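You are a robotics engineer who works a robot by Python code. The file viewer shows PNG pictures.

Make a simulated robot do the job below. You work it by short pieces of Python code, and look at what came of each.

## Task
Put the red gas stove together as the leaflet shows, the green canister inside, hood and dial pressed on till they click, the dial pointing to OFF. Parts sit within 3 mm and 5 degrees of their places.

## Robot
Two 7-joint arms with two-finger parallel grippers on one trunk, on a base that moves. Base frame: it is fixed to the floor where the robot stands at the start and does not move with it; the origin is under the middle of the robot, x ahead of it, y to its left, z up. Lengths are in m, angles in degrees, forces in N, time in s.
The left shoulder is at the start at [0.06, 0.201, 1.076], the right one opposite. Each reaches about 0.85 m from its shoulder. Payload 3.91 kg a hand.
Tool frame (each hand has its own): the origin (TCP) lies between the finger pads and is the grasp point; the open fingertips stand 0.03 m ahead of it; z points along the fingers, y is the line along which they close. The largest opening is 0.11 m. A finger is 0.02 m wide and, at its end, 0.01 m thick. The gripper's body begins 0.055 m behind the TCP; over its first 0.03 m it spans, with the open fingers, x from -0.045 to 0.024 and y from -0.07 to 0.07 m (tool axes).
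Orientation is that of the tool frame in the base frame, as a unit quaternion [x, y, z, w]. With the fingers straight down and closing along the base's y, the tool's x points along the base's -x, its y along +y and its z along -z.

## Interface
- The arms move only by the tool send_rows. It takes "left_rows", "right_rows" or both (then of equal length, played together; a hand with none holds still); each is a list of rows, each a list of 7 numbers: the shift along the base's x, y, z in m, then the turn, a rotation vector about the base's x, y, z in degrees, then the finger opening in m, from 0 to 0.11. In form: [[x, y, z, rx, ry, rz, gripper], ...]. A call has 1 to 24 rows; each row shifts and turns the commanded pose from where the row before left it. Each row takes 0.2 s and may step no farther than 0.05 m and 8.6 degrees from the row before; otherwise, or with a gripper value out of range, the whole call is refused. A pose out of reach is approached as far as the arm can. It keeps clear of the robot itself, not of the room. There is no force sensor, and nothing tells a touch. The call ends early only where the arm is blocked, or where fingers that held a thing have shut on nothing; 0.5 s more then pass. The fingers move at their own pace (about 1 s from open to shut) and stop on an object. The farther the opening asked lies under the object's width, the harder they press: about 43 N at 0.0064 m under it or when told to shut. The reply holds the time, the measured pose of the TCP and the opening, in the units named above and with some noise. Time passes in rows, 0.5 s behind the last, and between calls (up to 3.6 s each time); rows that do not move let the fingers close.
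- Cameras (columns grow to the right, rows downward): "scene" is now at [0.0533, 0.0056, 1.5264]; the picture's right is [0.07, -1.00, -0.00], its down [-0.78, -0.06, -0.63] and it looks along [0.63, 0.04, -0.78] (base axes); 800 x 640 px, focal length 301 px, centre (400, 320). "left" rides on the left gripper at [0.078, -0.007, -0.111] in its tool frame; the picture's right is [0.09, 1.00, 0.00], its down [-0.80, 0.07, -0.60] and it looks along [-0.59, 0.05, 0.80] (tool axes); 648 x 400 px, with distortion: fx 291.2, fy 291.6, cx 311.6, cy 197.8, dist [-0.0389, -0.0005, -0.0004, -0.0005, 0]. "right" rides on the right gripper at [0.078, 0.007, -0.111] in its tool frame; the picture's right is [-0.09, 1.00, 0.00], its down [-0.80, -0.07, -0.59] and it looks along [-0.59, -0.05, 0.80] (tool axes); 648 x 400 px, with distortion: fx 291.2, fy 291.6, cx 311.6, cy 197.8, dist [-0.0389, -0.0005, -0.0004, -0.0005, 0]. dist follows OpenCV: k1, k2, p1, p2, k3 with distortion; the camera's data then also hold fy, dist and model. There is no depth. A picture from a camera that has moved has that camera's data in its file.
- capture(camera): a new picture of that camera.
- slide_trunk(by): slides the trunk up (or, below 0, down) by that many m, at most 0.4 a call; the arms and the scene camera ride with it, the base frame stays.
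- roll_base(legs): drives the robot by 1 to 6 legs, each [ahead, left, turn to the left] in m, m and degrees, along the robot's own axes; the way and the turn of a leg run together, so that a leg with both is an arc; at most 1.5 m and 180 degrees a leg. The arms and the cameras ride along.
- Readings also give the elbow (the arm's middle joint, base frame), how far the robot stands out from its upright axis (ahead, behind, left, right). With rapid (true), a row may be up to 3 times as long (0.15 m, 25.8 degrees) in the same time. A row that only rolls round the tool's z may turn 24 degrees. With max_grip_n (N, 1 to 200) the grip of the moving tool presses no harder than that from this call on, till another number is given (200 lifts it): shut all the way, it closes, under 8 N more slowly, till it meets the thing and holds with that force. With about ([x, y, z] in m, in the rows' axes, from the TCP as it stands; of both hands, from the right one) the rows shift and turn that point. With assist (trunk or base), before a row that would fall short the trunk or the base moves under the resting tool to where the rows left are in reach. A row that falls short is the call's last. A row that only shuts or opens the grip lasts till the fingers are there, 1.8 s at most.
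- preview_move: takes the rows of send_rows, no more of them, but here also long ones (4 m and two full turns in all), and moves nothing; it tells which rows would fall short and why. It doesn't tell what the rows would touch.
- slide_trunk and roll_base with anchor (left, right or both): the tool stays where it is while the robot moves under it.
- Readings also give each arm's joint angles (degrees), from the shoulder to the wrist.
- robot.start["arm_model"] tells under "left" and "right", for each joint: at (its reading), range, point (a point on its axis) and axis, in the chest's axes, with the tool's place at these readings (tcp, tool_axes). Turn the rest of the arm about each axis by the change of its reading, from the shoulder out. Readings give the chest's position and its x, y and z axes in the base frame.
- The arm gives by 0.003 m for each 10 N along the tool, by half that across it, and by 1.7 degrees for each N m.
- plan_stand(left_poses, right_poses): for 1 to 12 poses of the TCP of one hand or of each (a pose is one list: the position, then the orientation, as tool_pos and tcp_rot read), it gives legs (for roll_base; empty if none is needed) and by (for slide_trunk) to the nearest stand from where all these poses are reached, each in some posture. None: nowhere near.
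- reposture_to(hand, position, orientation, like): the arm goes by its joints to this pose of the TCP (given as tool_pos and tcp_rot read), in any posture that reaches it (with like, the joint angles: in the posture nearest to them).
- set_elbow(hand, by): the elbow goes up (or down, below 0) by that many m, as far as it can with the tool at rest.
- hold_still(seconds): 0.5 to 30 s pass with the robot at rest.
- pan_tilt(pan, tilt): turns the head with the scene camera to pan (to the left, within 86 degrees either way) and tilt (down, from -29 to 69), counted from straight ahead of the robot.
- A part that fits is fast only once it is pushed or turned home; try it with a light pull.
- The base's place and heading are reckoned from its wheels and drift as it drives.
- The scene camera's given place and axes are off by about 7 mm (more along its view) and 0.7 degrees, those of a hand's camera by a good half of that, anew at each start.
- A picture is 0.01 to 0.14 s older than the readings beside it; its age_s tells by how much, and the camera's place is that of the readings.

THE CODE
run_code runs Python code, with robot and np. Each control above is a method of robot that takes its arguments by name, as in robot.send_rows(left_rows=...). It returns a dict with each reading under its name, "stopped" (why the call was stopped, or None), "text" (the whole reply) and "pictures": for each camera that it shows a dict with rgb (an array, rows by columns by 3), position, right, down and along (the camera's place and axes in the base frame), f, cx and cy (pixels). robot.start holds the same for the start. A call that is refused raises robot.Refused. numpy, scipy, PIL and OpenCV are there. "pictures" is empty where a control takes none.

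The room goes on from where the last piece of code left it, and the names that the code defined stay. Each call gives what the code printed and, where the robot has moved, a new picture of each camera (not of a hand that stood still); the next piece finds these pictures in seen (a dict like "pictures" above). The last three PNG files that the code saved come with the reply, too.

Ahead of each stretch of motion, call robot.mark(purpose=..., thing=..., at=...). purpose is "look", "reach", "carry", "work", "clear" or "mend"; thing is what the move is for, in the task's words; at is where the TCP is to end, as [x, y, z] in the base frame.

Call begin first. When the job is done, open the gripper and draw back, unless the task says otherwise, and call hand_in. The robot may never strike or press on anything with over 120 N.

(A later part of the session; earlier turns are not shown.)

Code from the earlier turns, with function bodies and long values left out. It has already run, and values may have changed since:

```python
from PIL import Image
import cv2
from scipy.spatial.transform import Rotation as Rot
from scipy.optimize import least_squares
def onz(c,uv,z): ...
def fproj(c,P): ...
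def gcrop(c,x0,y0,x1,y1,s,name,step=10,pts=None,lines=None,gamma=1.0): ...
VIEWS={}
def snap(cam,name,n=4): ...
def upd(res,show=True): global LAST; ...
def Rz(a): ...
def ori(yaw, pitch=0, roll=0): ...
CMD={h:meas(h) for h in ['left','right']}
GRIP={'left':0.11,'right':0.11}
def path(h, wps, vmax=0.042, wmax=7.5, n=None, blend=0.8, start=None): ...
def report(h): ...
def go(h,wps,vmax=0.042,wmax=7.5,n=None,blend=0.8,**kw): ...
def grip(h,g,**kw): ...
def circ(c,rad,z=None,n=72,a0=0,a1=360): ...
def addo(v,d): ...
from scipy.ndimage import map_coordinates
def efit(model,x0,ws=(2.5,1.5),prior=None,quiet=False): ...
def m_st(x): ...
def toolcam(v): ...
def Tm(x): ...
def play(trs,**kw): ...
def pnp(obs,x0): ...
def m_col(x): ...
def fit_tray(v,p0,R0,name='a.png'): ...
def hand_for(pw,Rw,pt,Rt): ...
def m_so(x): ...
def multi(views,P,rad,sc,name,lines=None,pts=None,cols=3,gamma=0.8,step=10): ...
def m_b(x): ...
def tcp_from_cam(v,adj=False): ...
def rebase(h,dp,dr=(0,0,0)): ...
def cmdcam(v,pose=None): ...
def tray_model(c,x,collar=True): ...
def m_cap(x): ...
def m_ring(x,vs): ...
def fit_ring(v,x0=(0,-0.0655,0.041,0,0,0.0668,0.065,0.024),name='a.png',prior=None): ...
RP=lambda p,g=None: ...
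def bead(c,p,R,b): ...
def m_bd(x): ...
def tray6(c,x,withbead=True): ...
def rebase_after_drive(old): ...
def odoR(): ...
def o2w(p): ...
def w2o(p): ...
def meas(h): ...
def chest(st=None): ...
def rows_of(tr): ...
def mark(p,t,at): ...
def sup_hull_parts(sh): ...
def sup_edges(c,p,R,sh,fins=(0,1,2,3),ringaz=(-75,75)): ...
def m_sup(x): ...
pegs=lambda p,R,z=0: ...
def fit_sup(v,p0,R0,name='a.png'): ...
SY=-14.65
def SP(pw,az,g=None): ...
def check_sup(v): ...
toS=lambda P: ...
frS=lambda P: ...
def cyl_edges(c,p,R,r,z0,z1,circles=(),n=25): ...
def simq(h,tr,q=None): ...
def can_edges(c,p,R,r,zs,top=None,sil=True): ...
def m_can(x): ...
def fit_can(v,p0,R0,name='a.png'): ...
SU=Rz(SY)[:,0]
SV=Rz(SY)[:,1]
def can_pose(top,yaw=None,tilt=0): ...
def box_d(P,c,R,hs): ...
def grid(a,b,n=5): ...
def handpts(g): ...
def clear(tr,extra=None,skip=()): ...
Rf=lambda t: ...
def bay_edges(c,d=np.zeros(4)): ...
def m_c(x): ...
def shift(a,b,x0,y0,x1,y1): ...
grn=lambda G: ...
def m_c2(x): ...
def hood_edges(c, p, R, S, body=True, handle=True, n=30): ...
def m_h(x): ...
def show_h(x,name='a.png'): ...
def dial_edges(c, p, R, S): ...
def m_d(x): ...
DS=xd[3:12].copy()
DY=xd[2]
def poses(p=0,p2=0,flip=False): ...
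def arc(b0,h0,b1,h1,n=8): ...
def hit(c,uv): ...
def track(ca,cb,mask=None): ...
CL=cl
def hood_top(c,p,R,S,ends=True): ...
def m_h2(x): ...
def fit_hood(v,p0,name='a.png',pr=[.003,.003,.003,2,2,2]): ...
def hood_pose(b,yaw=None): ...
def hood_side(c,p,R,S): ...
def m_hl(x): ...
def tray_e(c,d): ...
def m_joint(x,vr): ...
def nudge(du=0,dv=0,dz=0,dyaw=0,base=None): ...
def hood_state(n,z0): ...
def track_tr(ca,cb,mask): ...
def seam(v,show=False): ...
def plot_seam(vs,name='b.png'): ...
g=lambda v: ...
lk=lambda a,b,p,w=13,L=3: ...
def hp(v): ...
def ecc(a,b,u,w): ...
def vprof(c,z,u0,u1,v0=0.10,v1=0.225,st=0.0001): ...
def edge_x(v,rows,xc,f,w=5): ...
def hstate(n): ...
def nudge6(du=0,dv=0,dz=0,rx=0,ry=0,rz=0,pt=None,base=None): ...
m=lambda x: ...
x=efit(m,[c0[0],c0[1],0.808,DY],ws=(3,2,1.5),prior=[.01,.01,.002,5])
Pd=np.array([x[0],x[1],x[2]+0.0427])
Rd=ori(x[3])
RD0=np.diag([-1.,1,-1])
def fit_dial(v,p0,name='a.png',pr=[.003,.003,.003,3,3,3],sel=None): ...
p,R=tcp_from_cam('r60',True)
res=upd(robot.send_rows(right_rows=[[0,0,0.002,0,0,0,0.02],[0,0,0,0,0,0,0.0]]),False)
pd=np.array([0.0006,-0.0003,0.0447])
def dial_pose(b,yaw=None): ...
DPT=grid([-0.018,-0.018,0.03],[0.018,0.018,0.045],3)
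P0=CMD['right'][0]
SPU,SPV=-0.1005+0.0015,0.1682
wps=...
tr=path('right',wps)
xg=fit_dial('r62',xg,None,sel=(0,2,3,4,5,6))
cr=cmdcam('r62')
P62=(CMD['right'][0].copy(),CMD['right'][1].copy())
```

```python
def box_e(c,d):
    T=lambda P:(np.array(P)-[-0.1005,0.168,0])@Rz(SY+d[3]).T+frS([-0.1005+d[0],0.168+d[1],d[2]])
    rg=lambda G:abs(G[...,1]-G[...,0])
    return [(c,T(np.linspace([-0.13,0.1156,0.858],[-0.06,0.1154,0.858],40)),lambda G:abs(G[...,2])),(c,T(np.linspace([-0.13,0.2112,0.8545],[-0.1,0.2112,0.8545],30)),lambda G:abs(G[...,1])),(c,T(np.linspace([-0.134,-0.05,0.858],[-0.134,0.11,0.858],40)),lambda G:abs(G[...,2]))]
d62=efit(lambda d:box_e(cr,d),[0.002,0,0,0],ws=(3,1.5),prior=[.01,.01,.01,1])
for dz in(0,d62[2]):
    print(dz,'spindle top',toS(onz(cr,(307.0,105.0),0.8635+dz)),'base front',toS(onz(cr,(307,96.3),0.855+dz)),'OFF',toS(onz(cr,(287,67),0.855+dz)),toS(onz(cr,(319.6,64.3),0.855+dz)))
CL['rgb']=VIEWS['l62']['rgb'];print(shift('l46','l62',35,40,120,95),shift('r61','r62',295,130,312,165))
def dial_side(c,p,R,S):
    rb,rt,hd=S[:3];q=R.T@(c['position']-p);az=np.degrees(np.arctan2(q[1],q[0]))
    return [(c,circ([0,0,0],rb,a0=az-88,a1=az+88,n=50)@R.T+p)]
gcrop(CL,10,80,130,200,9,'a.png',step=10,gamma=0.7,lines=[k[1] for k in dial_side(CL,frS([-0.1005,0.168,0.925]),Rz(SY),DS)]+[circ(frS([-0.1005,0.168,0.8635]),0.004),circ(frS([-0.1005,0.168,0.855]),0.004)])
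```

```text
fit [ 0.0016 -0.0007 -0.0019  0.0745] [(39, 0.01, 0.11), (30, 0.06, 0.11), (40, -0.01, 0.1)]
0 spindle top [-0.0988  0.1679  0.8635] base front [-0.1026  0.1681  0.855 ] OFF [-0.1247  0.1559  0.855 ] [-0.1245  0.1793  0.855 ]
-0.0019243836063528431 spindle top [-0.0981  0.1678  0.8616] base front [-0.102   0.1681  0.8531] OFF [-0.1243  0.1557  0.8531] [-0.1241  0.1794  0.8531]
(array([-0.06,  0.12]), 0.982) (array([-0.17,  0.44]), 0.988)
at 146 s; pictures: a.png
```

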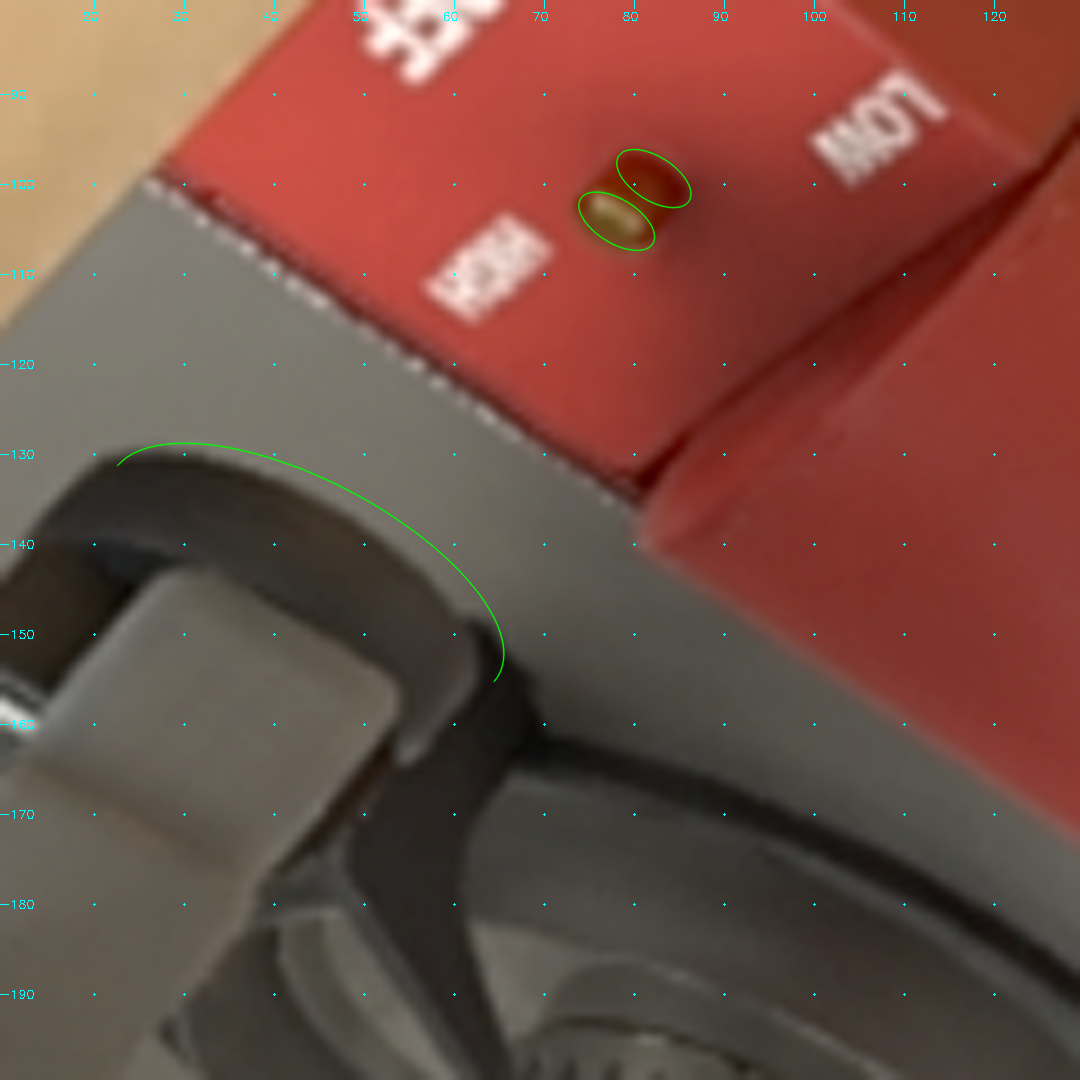

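```python
go('right',[dial_pose(frS([-0.0982,0.1679,0.8675]))],vmax=0.02)
snap('right','r63');snap('left','l63');P63=(CMD['right'][0].copy(),CMD['right'][1].copy())
c62=cmdcam('r62',P62)
def rectify(c,z,du=0,dv=0,yaw=0,st=0.00025):
    us=np.arange(-0.136,-0.075,st);vs=np.arange(0.115,0.214,st);Ug,Vg=np.meshgrid(us,vs,indexing='ij')
    return Ug,Vg
def lab_pts():
    o=[]
    for u0,u1,v0,v1 in((-0.131,-0.118,0.153,0.182),(-0.109,-0.097,0.126,0.148),(-0.098,-0.085,0.191,0.209)):
        Ug,Vg=np.meshgrid(np.arange(u0,u1,0.0003),np.arange(v0,v1,0.0003));o.append(np.c_[Ug.ravel(),Vg.ravel(),np.full(Ug.size,0.855)])
    return o
LP=lab_pts()
def samp(c,P,d,sig):
    Pw=(P-[-0.1005,0.168,0])@Rz(SY+d[3]).T+frS([-0.1005+d[0]/1000,0.168+d[1]/1000,d[2]/1000]);q=fproj(c,Pw)
    k='g%.2f'%sig
    if k not in c:c[k]=cv2.GaussianBlur(c['rgb'][...,1].astype(float),(0,0),sig)
    return map_coordinates(c[k],[q[:,1],q[:,0]],order=1)
D62=np.r_[d62[:3]*1000,d62[3]]
def reg_labels(c,x0=None):
    T=[samp(c62,P,D62,0.5) for P in LP]
    def f(d):
        o=[]
        for P,t in zip(LP,T):
            I=samp(c,P,d,1.1);A=np.c_[I,np.ones(len(I)),P[:,:2]-P[:,:2].mean(0)];o.append(A@np.linalg.lstsq(A,t,rcond=None)[0]-t)
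        return np.concatenate(o)
    best=min((least_squares(f,np.array(x0 if x0 is not None else D62)+[a,0,b,0],diff_step=None,jac=lambda d:np.stack([(f(d+e)-f(d-e))/0.1 for e in np.eye(4)*0.05],1)) for a,b in((0,0),(0,2),(0,-2))),key=lambda s:s.cost)
    print('labels',best.x.round(2),round(float(np.sqrt(np.mean(best.fun**2))),1));return best.x
cr=cmdcam('r63');D63=reg_labels(cr)
print(efit(lambda d:box_e(cr,d),np.r_[D63[:3]/1000,0],ws=(3,1.5),prior=[.01,.01,.01,1]))
xg=fit_dial('r63',xg,None,sel=(0,2,3,4,5,6))
CL['rgb']=VIEWS['l63']['rgb'];print(shift('l46','l63',40,40,110,88))
gcrop(CL,30,60,130,160,10,'a.png',step=10,gamma=0.7,lines=[k[1] for k in dial_side(CL,frS([-0.1005,0.168,0.868]),Rz(SY),DS)]+[circ(frS([-0.1005,0.168,0.855]),0.004)])
gcrop(cr,190,40,400,200,6,'b.png',step=20,gamma=0.7)
```

```text
right pos [0.6162 0.238  0.9131] err mm [-1.9  2.1  0.9] rot err [-0.23  0.03  0.11] gap 0.0084 q [-4.8, 31.2, 5.7, 117.0, -36.0, 41.5, 88.0] chest z 1.0758 t 147.3
labels [ 2.1  -1.21 -1.09 -0.02] 4.7
fit [ 0.002  -0.0012 -0.0012  0.007 ] [(35, 0.03, 0.17), (30, 0.0, 0.06), (29, -0.01, 0.15)]
[ 0.002  -0.0012 -0.0012  0.007 ]
fit [ 0.0008 -0.0003  0.0436  0.2642 -0.4591 -0.299 ] [(33, 0.01, 0.18), (10, -0.02, 0.09), None, (4, -0.02, 0.04), (4, 0.02, 0.06), (3, 0.27, 0.27)]
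(array([-0.12,  0.07]), 0.959)
at 147 s; pictures: scene, right, a.png, b.png
```

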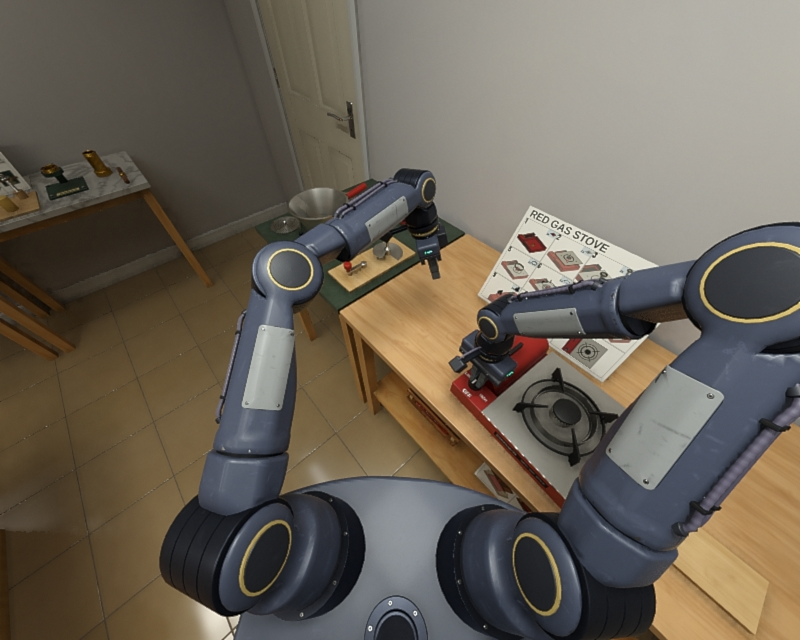

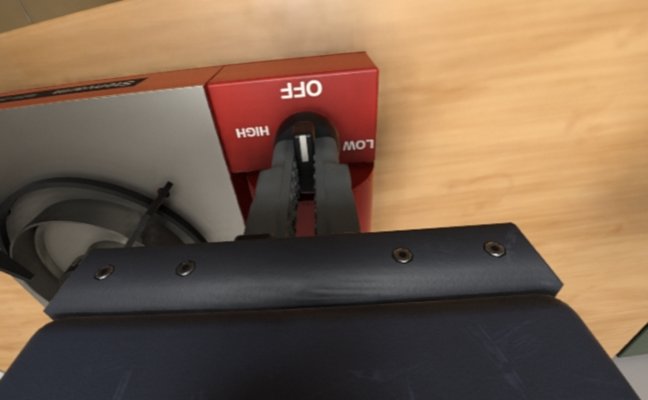

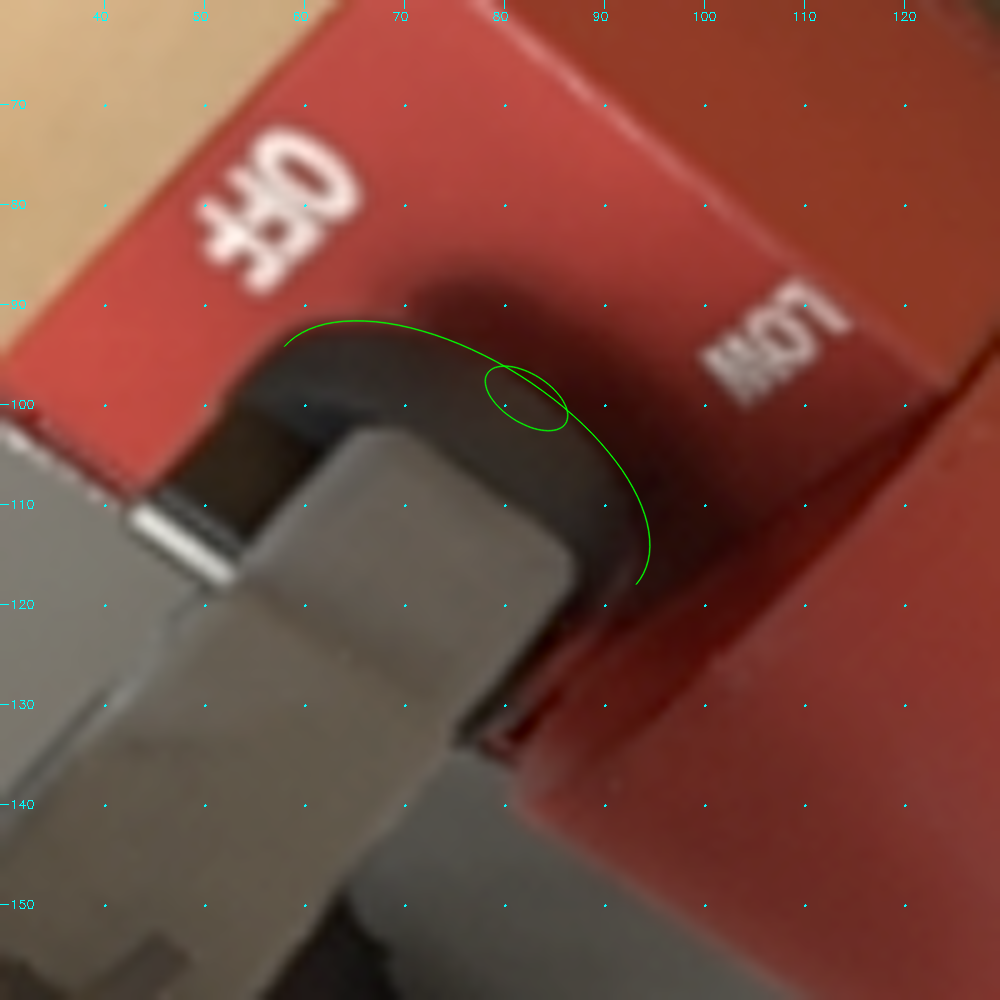

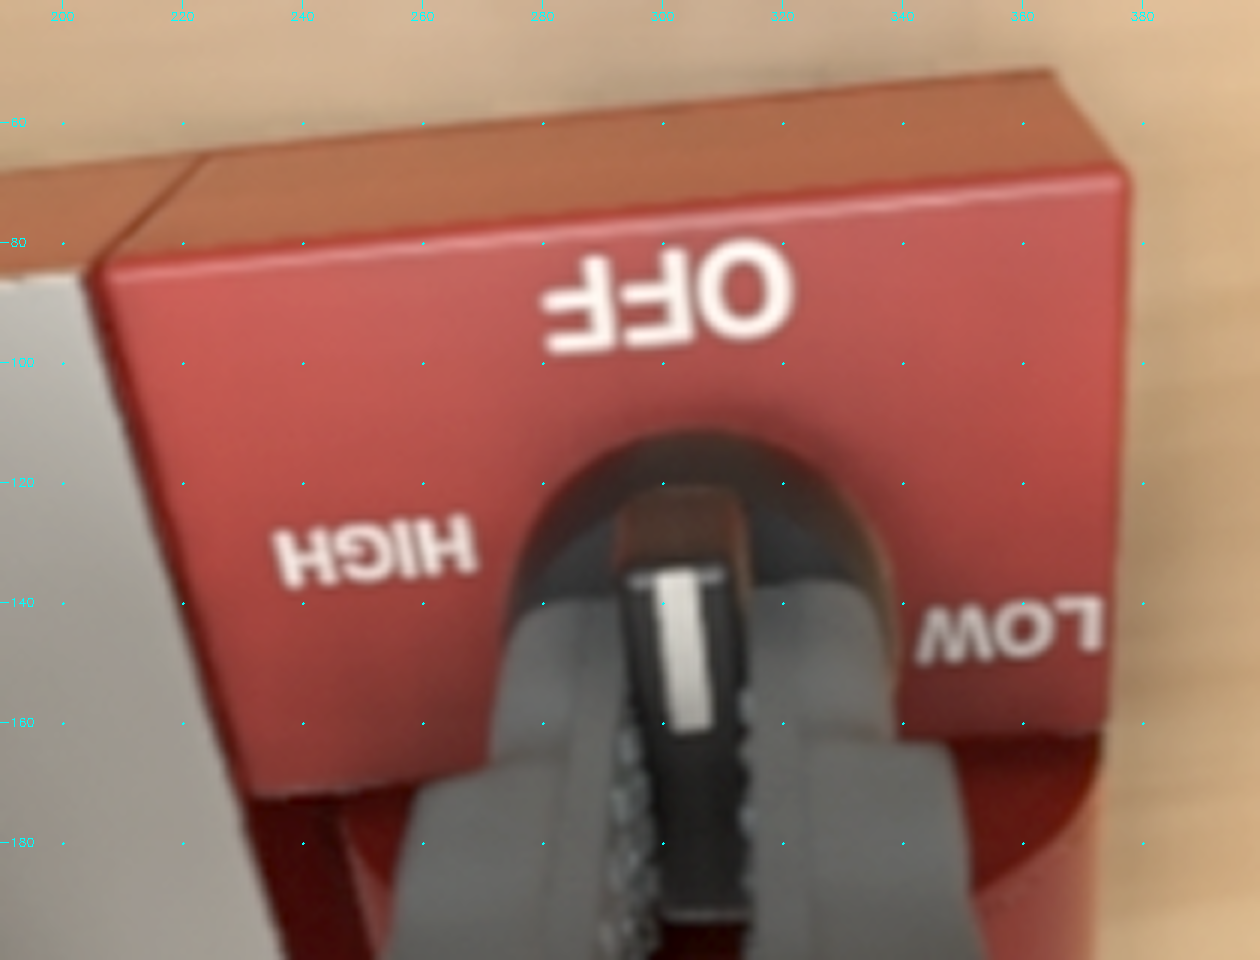

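```python
go('right',[nudge(0.6,-0.6,-2.5),nudge(0.6,-0.6,-9.5)],vmax=0.004,blend=0.4)
def dstate(n):
    v='r%d'%n;snap('right',v);snap('left','l%d'%n);c=cmdcam(v)
    e=meas('right')[0][2]-CMD['right'][0][2]
    D=reg_labels(c,[2.1,-1.2,-e*1000,0]);b=toS(CMD['right'][0]+CMD['right'][1]@pd)*1000-D[:3]
    print('dial vs spindle u,v',(b[:2]-[-99.7,168.5]).round(2),'over box',round(b[2]-855,2),'give',round(-D[2]-1.1,2),'pointer',shift('r63',v,295,130,312,165),'rim',shift('r63',v,280,105,330,128))
    CL['rgb']=VIEWS['l%d'%n]['rgb'];print('left: stove',shift('l63','l%d'%n,40,40,110,85))
    A=gcrop(CL,30,60,130,160,7,None,step=10,gamma=0.6);B=gcrop(c,235,65,375,205,5,None,step=20,gamma=0.6);Image.fromarray(np.hstack([A,B])).save('a.png')
    return b,D
b,D=dstate(64)
```

```text
right pos [0.6174 0.2366 0.9043] err mm [-1.2  1.4  1.6] rot err [-0.21  0.14  0.11] gap 0.0084 q [-4.7, 32.4, 4.9, 117.3, -36.9, 39.8, 88.5] chest z 1.0758 t 148.3
labels [ 2.12 -0.62 -1.36  0.03] 5.0
dial vs spindle u,v [-0.02 -0.58] over box 4.36 give 0.26 pointer (array([ 0.01, -0.05]), 1.0) rim (array([-0.39,  0.38]), 0.988)
left: stove (array([-0.29,  0.15]), 0.998)
at 148 s; pictures: scene, right, a.png
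```

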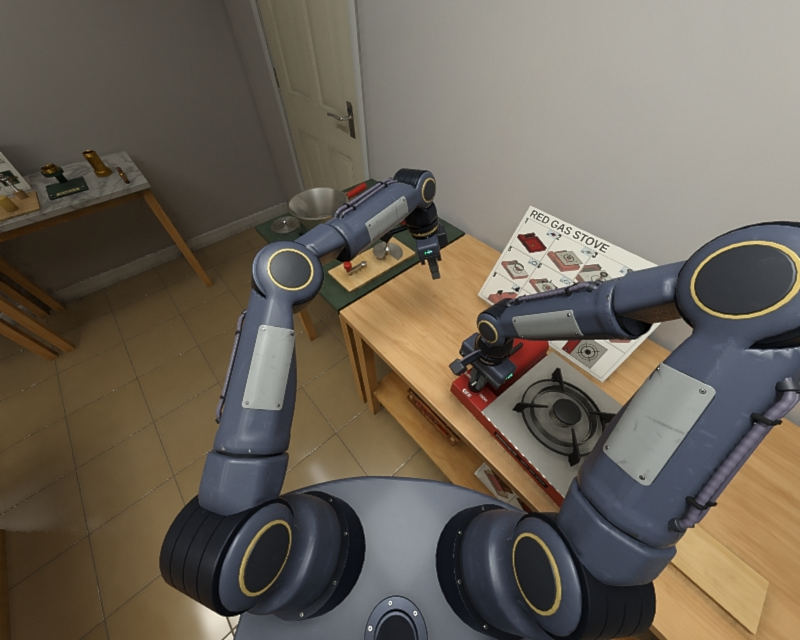

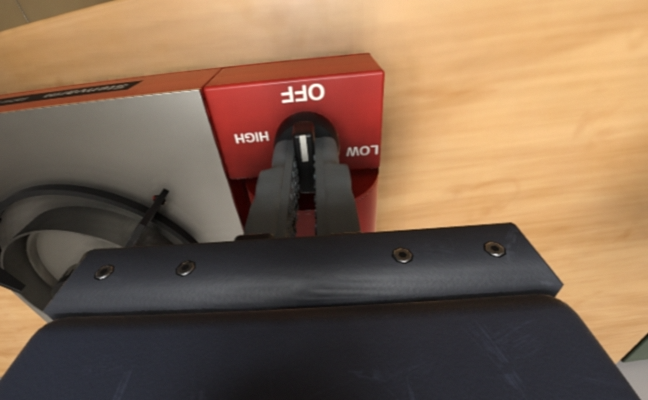

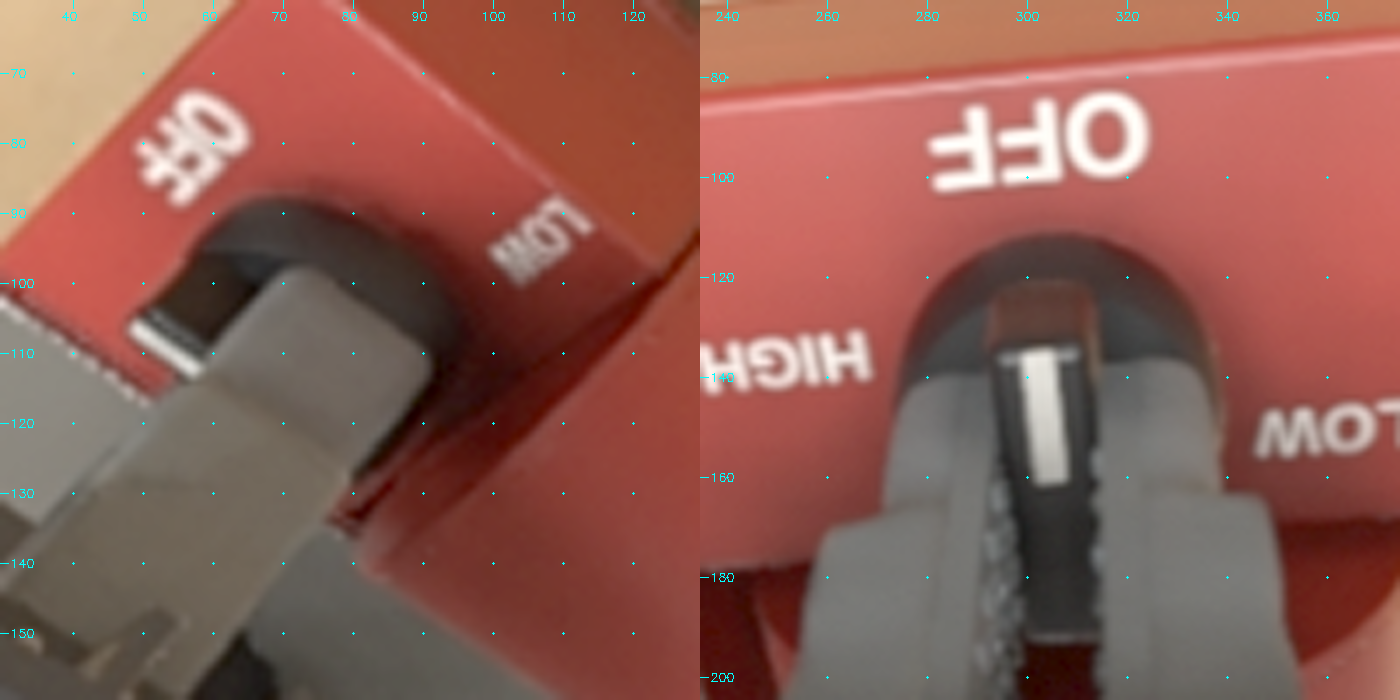

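```python
mark('work','dial',nudge(0,0,-4)[0])
go('right',[nudge(0,0.3,-13.5)],vmax=0.004)
b,D=dstate(65)
```

```text
right pos [0.6172 0.2355 0.898 ] err mm [-1.4 -0.   8.8] rot err [-0.1   0.13  0.11] gap 0.0084 q [-4.7, 33.4, 4.4, 117.1, -37.3, 39.0, 88.7] chest z 1.076 t 149.5
labels [ 1.92 -0.6  -9.96 -0.01] 4.8
dial vs spindle u,v [ 0.18 -0.3 ] over box -0.54 give 8.86 pointer (array([-0.08,  0.01]), 1.0) rim (array([-0.87,  0.64]), 0.968)
left: stove (array([0.24, 0.11]), 0.998)
at 150 s; pictures: scene, right, a.png
```

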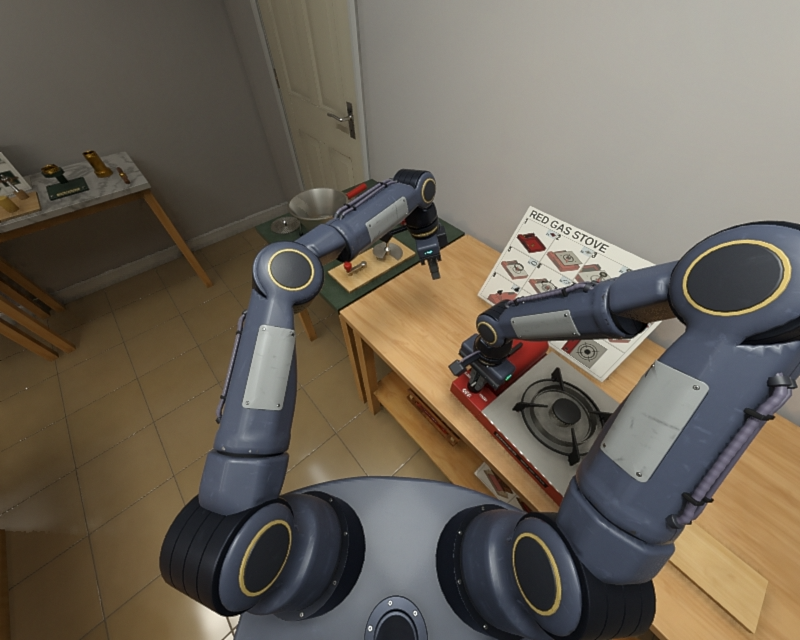

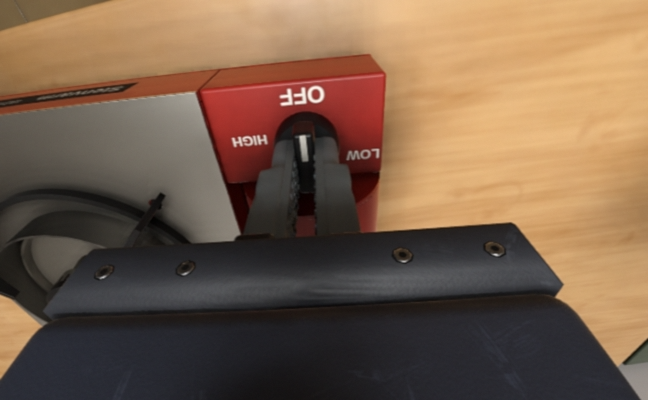

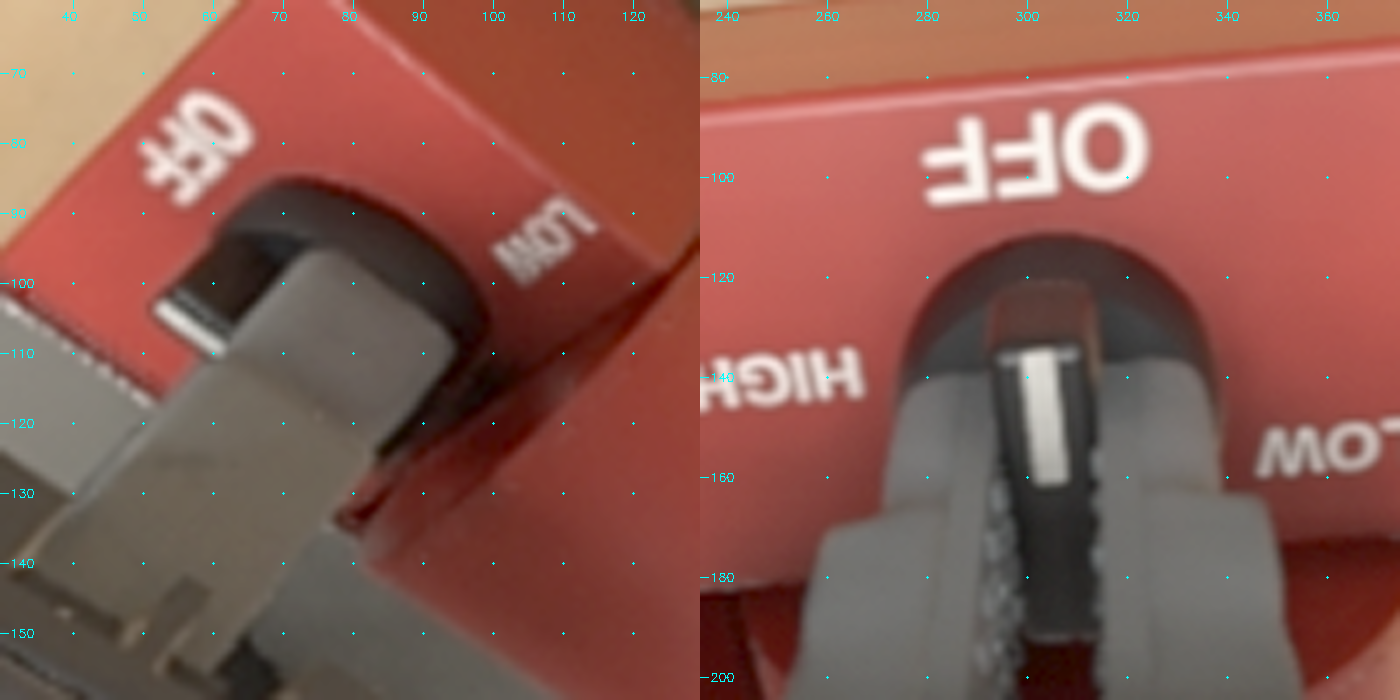

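```python
go('right',[nudge(0,0,10.7)],vmax=0.005)
b,D=dstate(66)
```

```text
right pos [0.6173 0.2355 0.898 ] err mm [-1.3 -0.  -1.9] rot err [0.01 0.11 0.11] gap 0.0084 q [-4.8, 33.1, 4.4, 117.3, -37.0, 39.1, 88.5] chest z 1.0756 t 150.4
labels [ 1.9  -0.57  0.75 -0.03] 4.8
dial vs spindle u,v [ 0.2  -0.33] over box -0.55 give -1.85 pointer (array([-0.07,  0.01]), 1.0) rim (array([-0.84,  0.59]), 0.967)
left: stove (array([-0.27,  0.18]), 0.998)
at 150 s; pictures: scene, a.png
```

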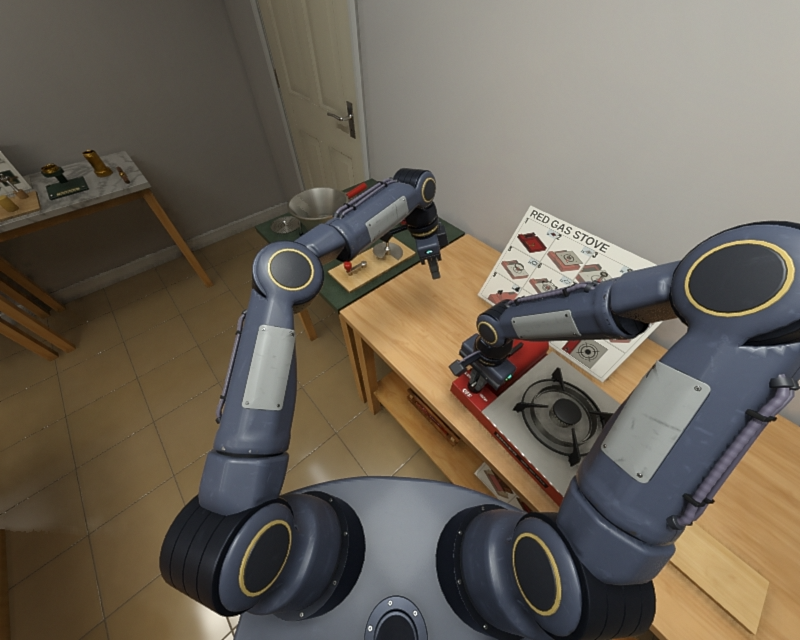

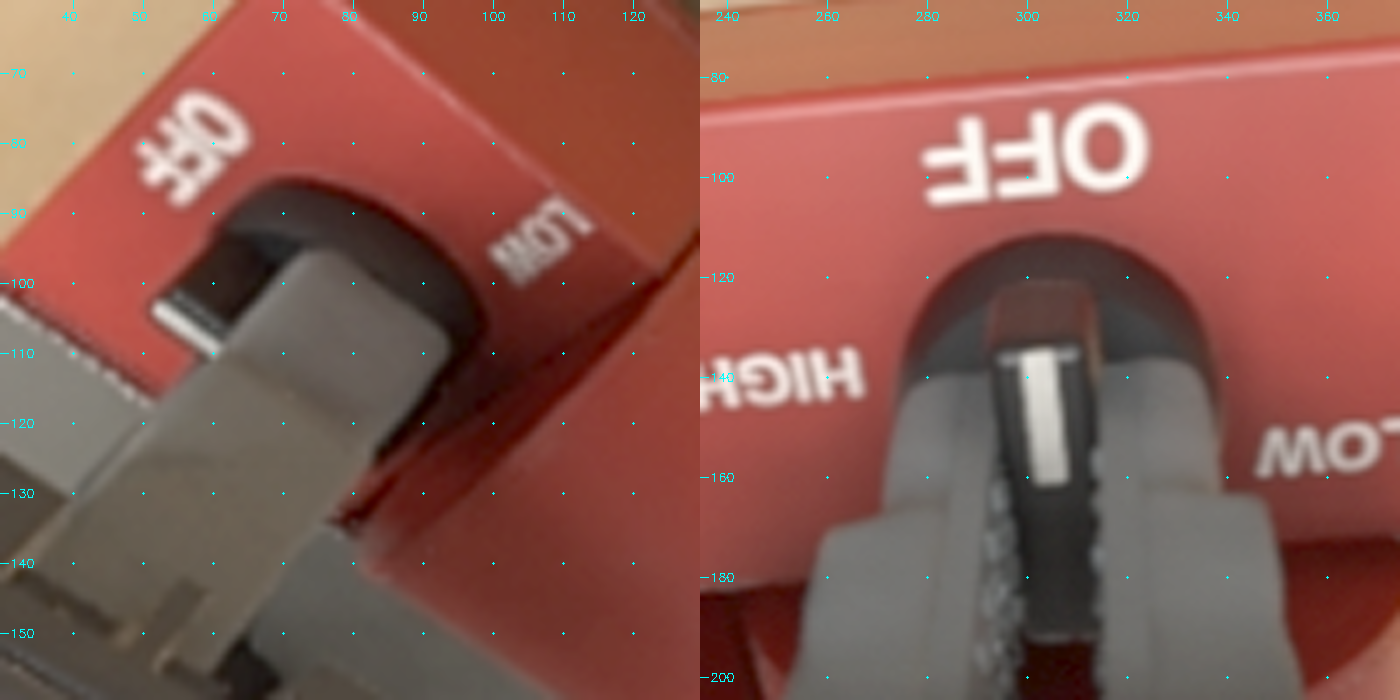

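```python
P0=CMD['right'][0];Pe=P0+[0,0,0.15]-0.03*SU-0.03*SV
mark('clear','dial',Pe)
grip('right',0.035)
go('right',[(P0+[0,0,0.055],None,0.045),(Pe,None,0.07)],blend=0.6)
snap('right','r67',6);snap('left','l67',6);snap('scene','s67',6)
cr=cmdcam('r67');CL['rgb']=VIEWS['l67']['rgb']
gcrop(CL,0,30,280,250,5,'a.png',step=0,gamma=0.7)
gcrop(VIEWS['s67']['rgb'],430,195,710,515,4,'b.png',step=0,gamma=0.8)
d=efit(lambda d:box_e(cr,d),[0.002,-0.001,-0.001,0],ws=(3,1.5),prior=[.01,.01,.01,1])
m=lambda x:dial_edges(cr,frS(np.array(x[:3])+d[:3]),Rz(SY+d[3]+x[3]),DS)
x=efit(m,[-0.0997,0.1685,0.855,0],ws=(2,1.2),prior=[.003,.003,.0005,5])
u,v=fproj(cr,frS([-0.1,0.168,0.86]))[0].round().astype(int)
gcrop(cr,u-70,v-50,u+60,v+60,8,'c.png',step=0,gamma=0.7)
print('support',shift('l46','l67',15,155,120,225),'box',shift('l46','l67',40,35,110,80),'hood',shift('l59','l67',140,172,190,215))
```

```text
right pos [0.6184 0.236  0.8994] err mm [-0.2  0.5 -0.5] rot err [ 0.09 -0.24  0.11] gap 0.0348 q [-4.8, 32.8, 4.3, 117.5, -37.2, 38.7, 88.6] chest z 1.0761 t 151.4
right pos [0.5806 0.2169 1.0501] err mm [-1.4  2.8  0.2] rot err [ 0.1  -0.13  0.11] gap 0.0702 q [-9.0, 9.4, 11.9, 115.9, -23.2, 63.9, 81.6] chest z 1.076 t 153.1
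fit [ 0.0022 -0.0018 -0.0034  0.0923] [(40, 0.01, 0.07), (30, 0.02, 0.05), (40, 0.02, 0.05)]
fit [-0.0993  0.1683  0.855  -0.2087] [(40, -0.04, 0.07), (22, -0.01, 0.19), (10, -0.33, 0.33), (10, 0.21, 0.21), (4, -0.48, 0.48), (4, -0.03, 0.03), (6, 0.1, 0.19), (1, -0.98, 0.98)]
support (array([0.9 , 0.72]), 0.64) box (array([-0.31,  0.15]), 0.995) hood (array([-0.19,  0.02]), 0.992)
at 153 s; pictures: scene, right, a.png, b.png, c.png
```

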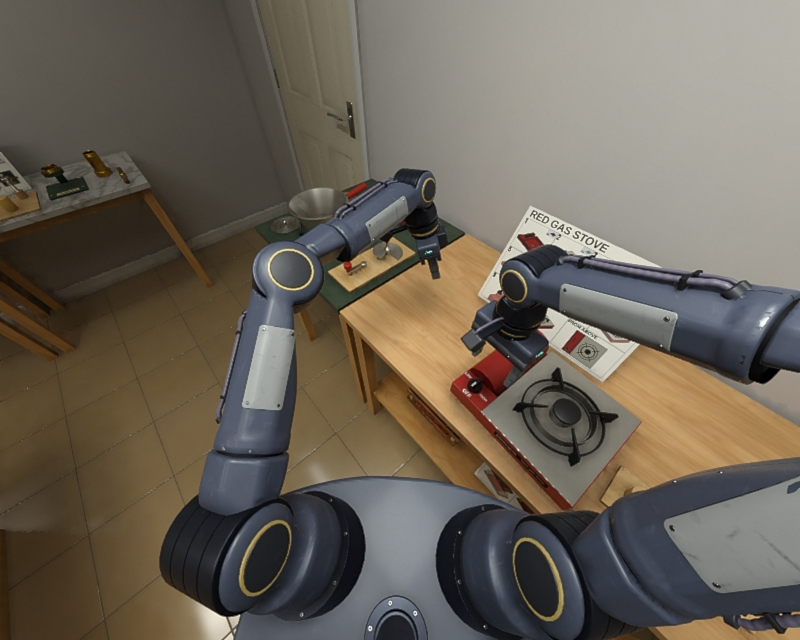

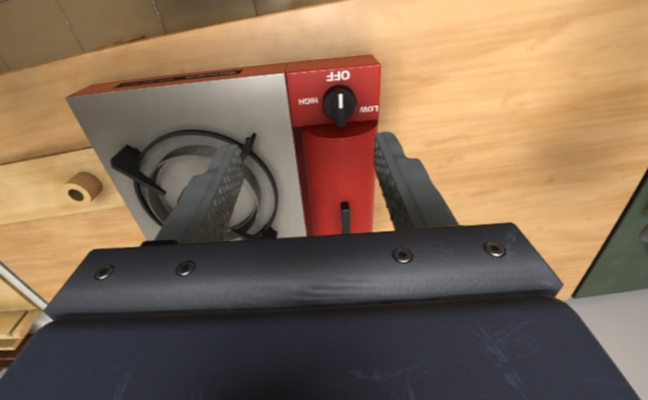

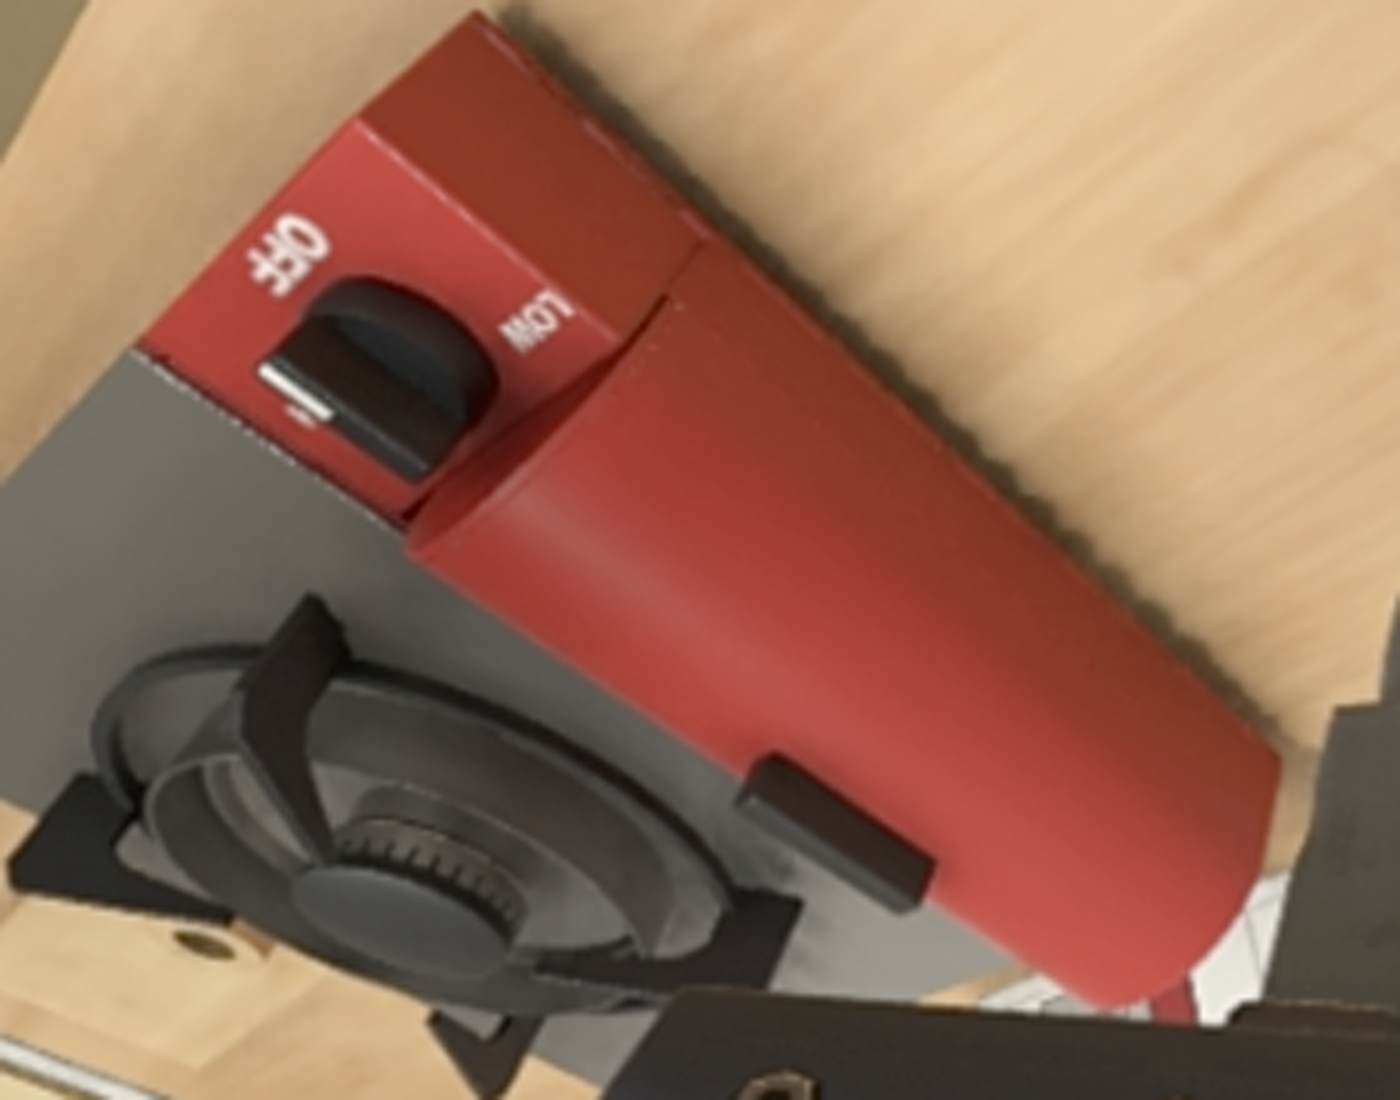

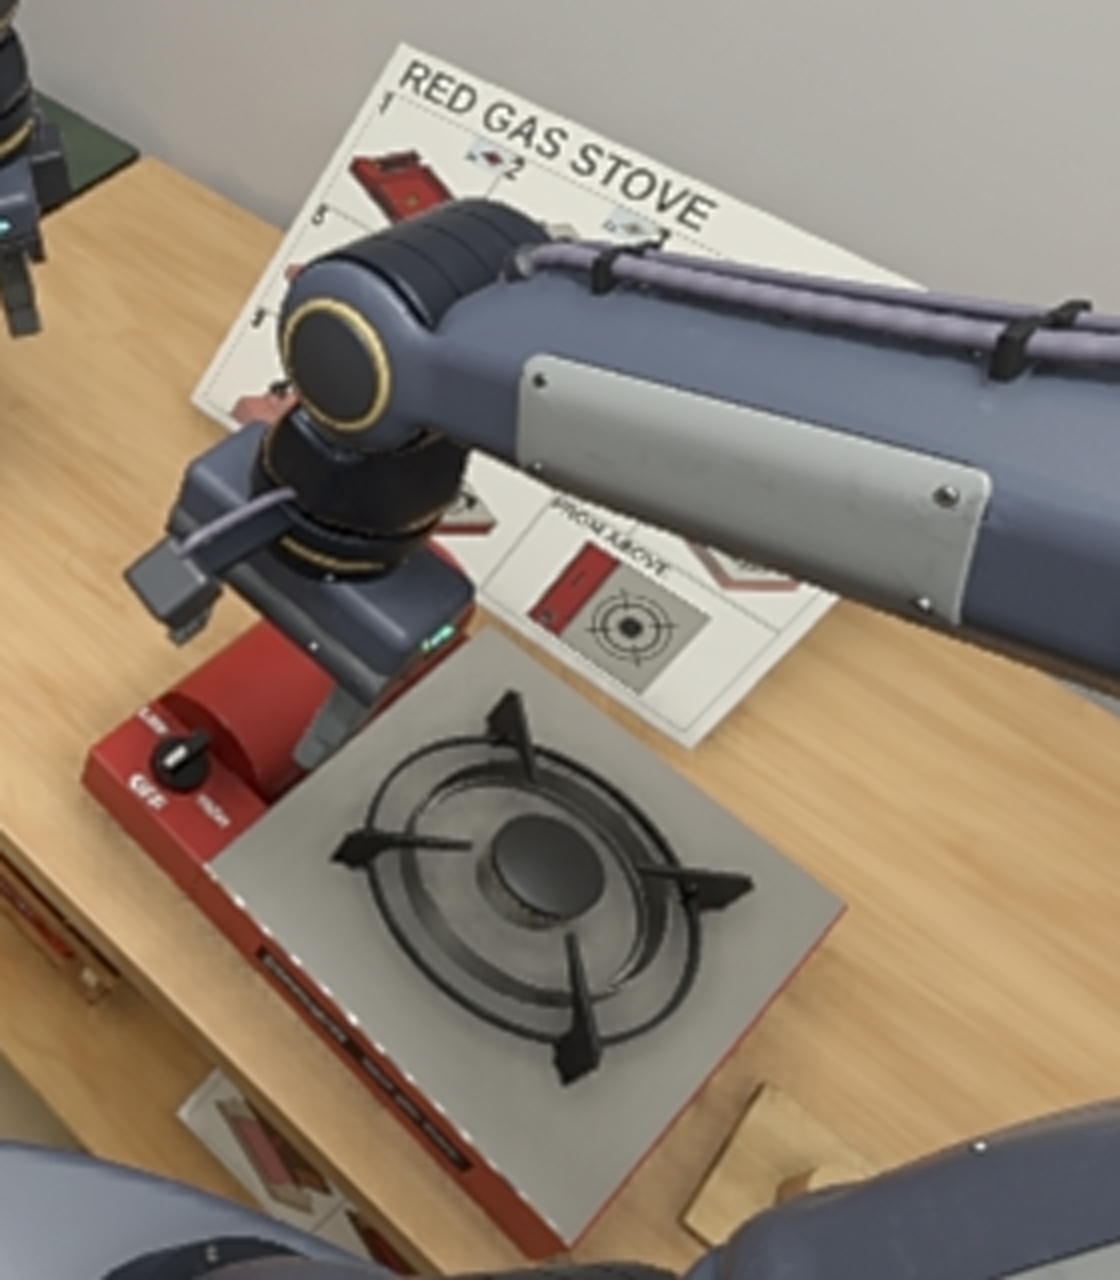

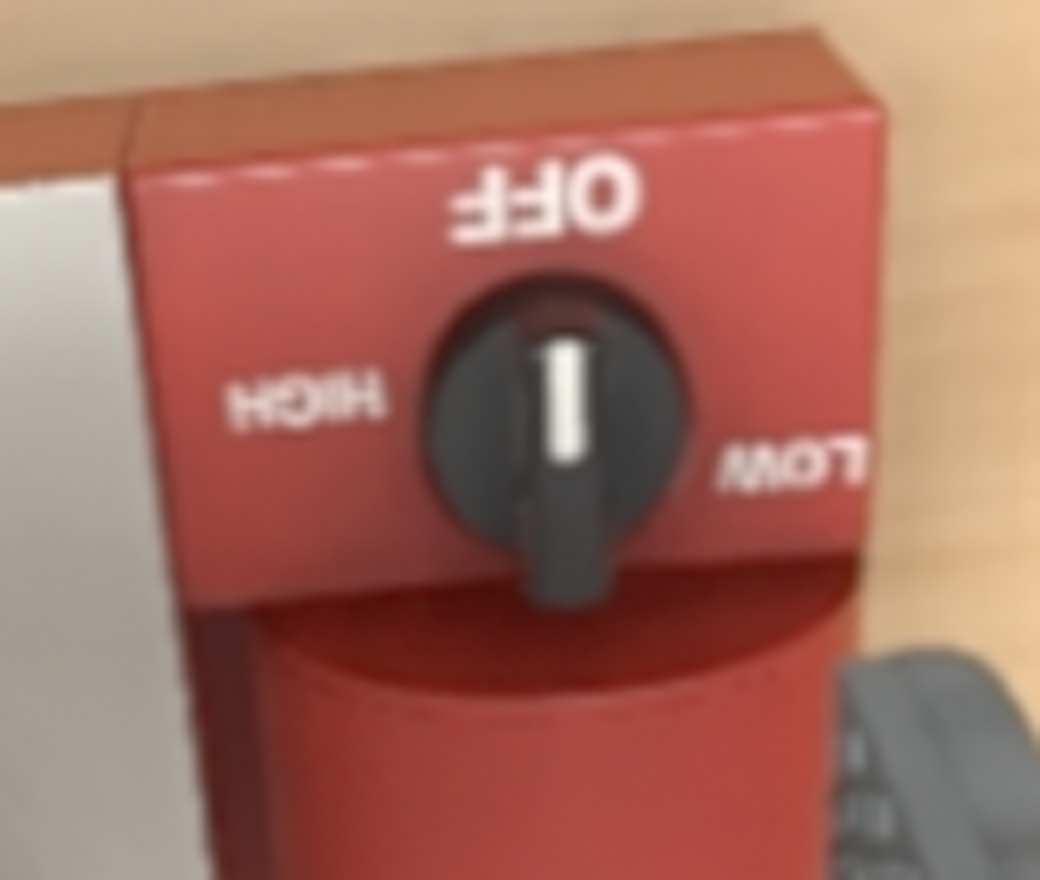

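```python
print('scene: burner group',shift('s46','s67',510,362,622,470),'tray corner',shift('s46','s67',625,405,650,435))
print('left: cap',shift('l46','l67',56,186,110,222),'support arm',shift('l46','l67',44,145,75,185),'ring',shift('l46','l67',95,170,145,215),'box',shift('l46','l67',40,35,110,80))
report('left');report('right')
```

```text
scene: burner group (array([-0.03,  0.17]), 0.839) tray corner (array([-1.15,  2.05]), 0.748)
left: cap (array([-0.14, -0.02]), 0.963) support arm (array([-0.29, -0.08]), 0.981) ring (array([-0.13,  0.  ]), 0.877) box (array([-0.31,  0.15]), 0.995)
left pos [0.7478 0.4635 1.0289] err mm [-0.1  0.9  0.6] rot err [-0.17 -0.08 -0.05] gap 0.0218 q [-10.8, 68.5, 39.2, 37.8, -41.0, 82.1, -49.4] chest z 1.076 t 153.1
right pos [0.5806 0.2169 1.0501] err mm [-1.4  2.8  0.2] rot err [ 0.1  -0.13  0.11] gap 0.0702 q [-9.0, 9.4, 11.9, 115.9, -23.2, 63.9, 81.6] chest z 1.076 t 153.1
at 153 s; pictures: none, as the robot has not moved
```

```python
out=[gcrop(VIEWS[v]['rgb'],x0,y0,x0+40,y0+40,12,None,step=5,gamma=0.8) for x0,y0 in((618,400),(550,480)) for v in('s46','s67')]
Image.fromarray(np.vstack([np.hstack(out[:2]),np.hstack(out[2:])])).save('a.png')
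```

```text
at 153 s; pictures: a.png
```

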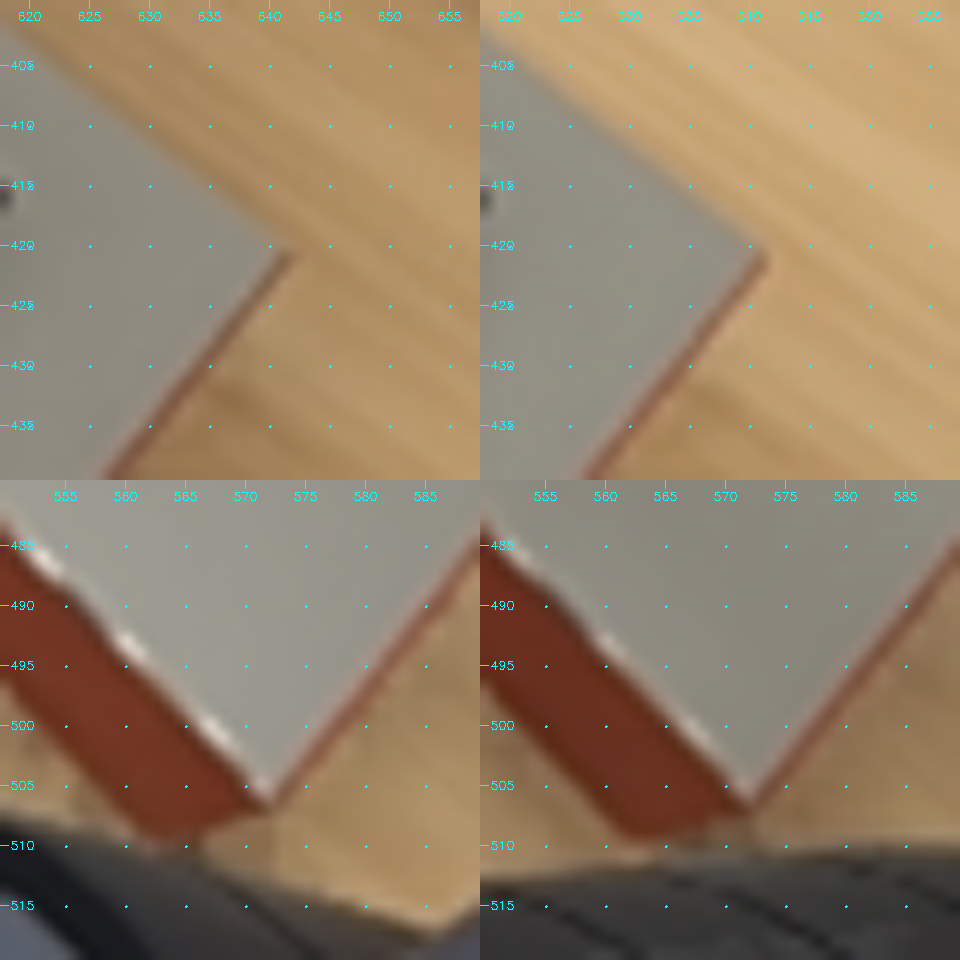

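Request:
hand_in()

```text
Handed in.
```

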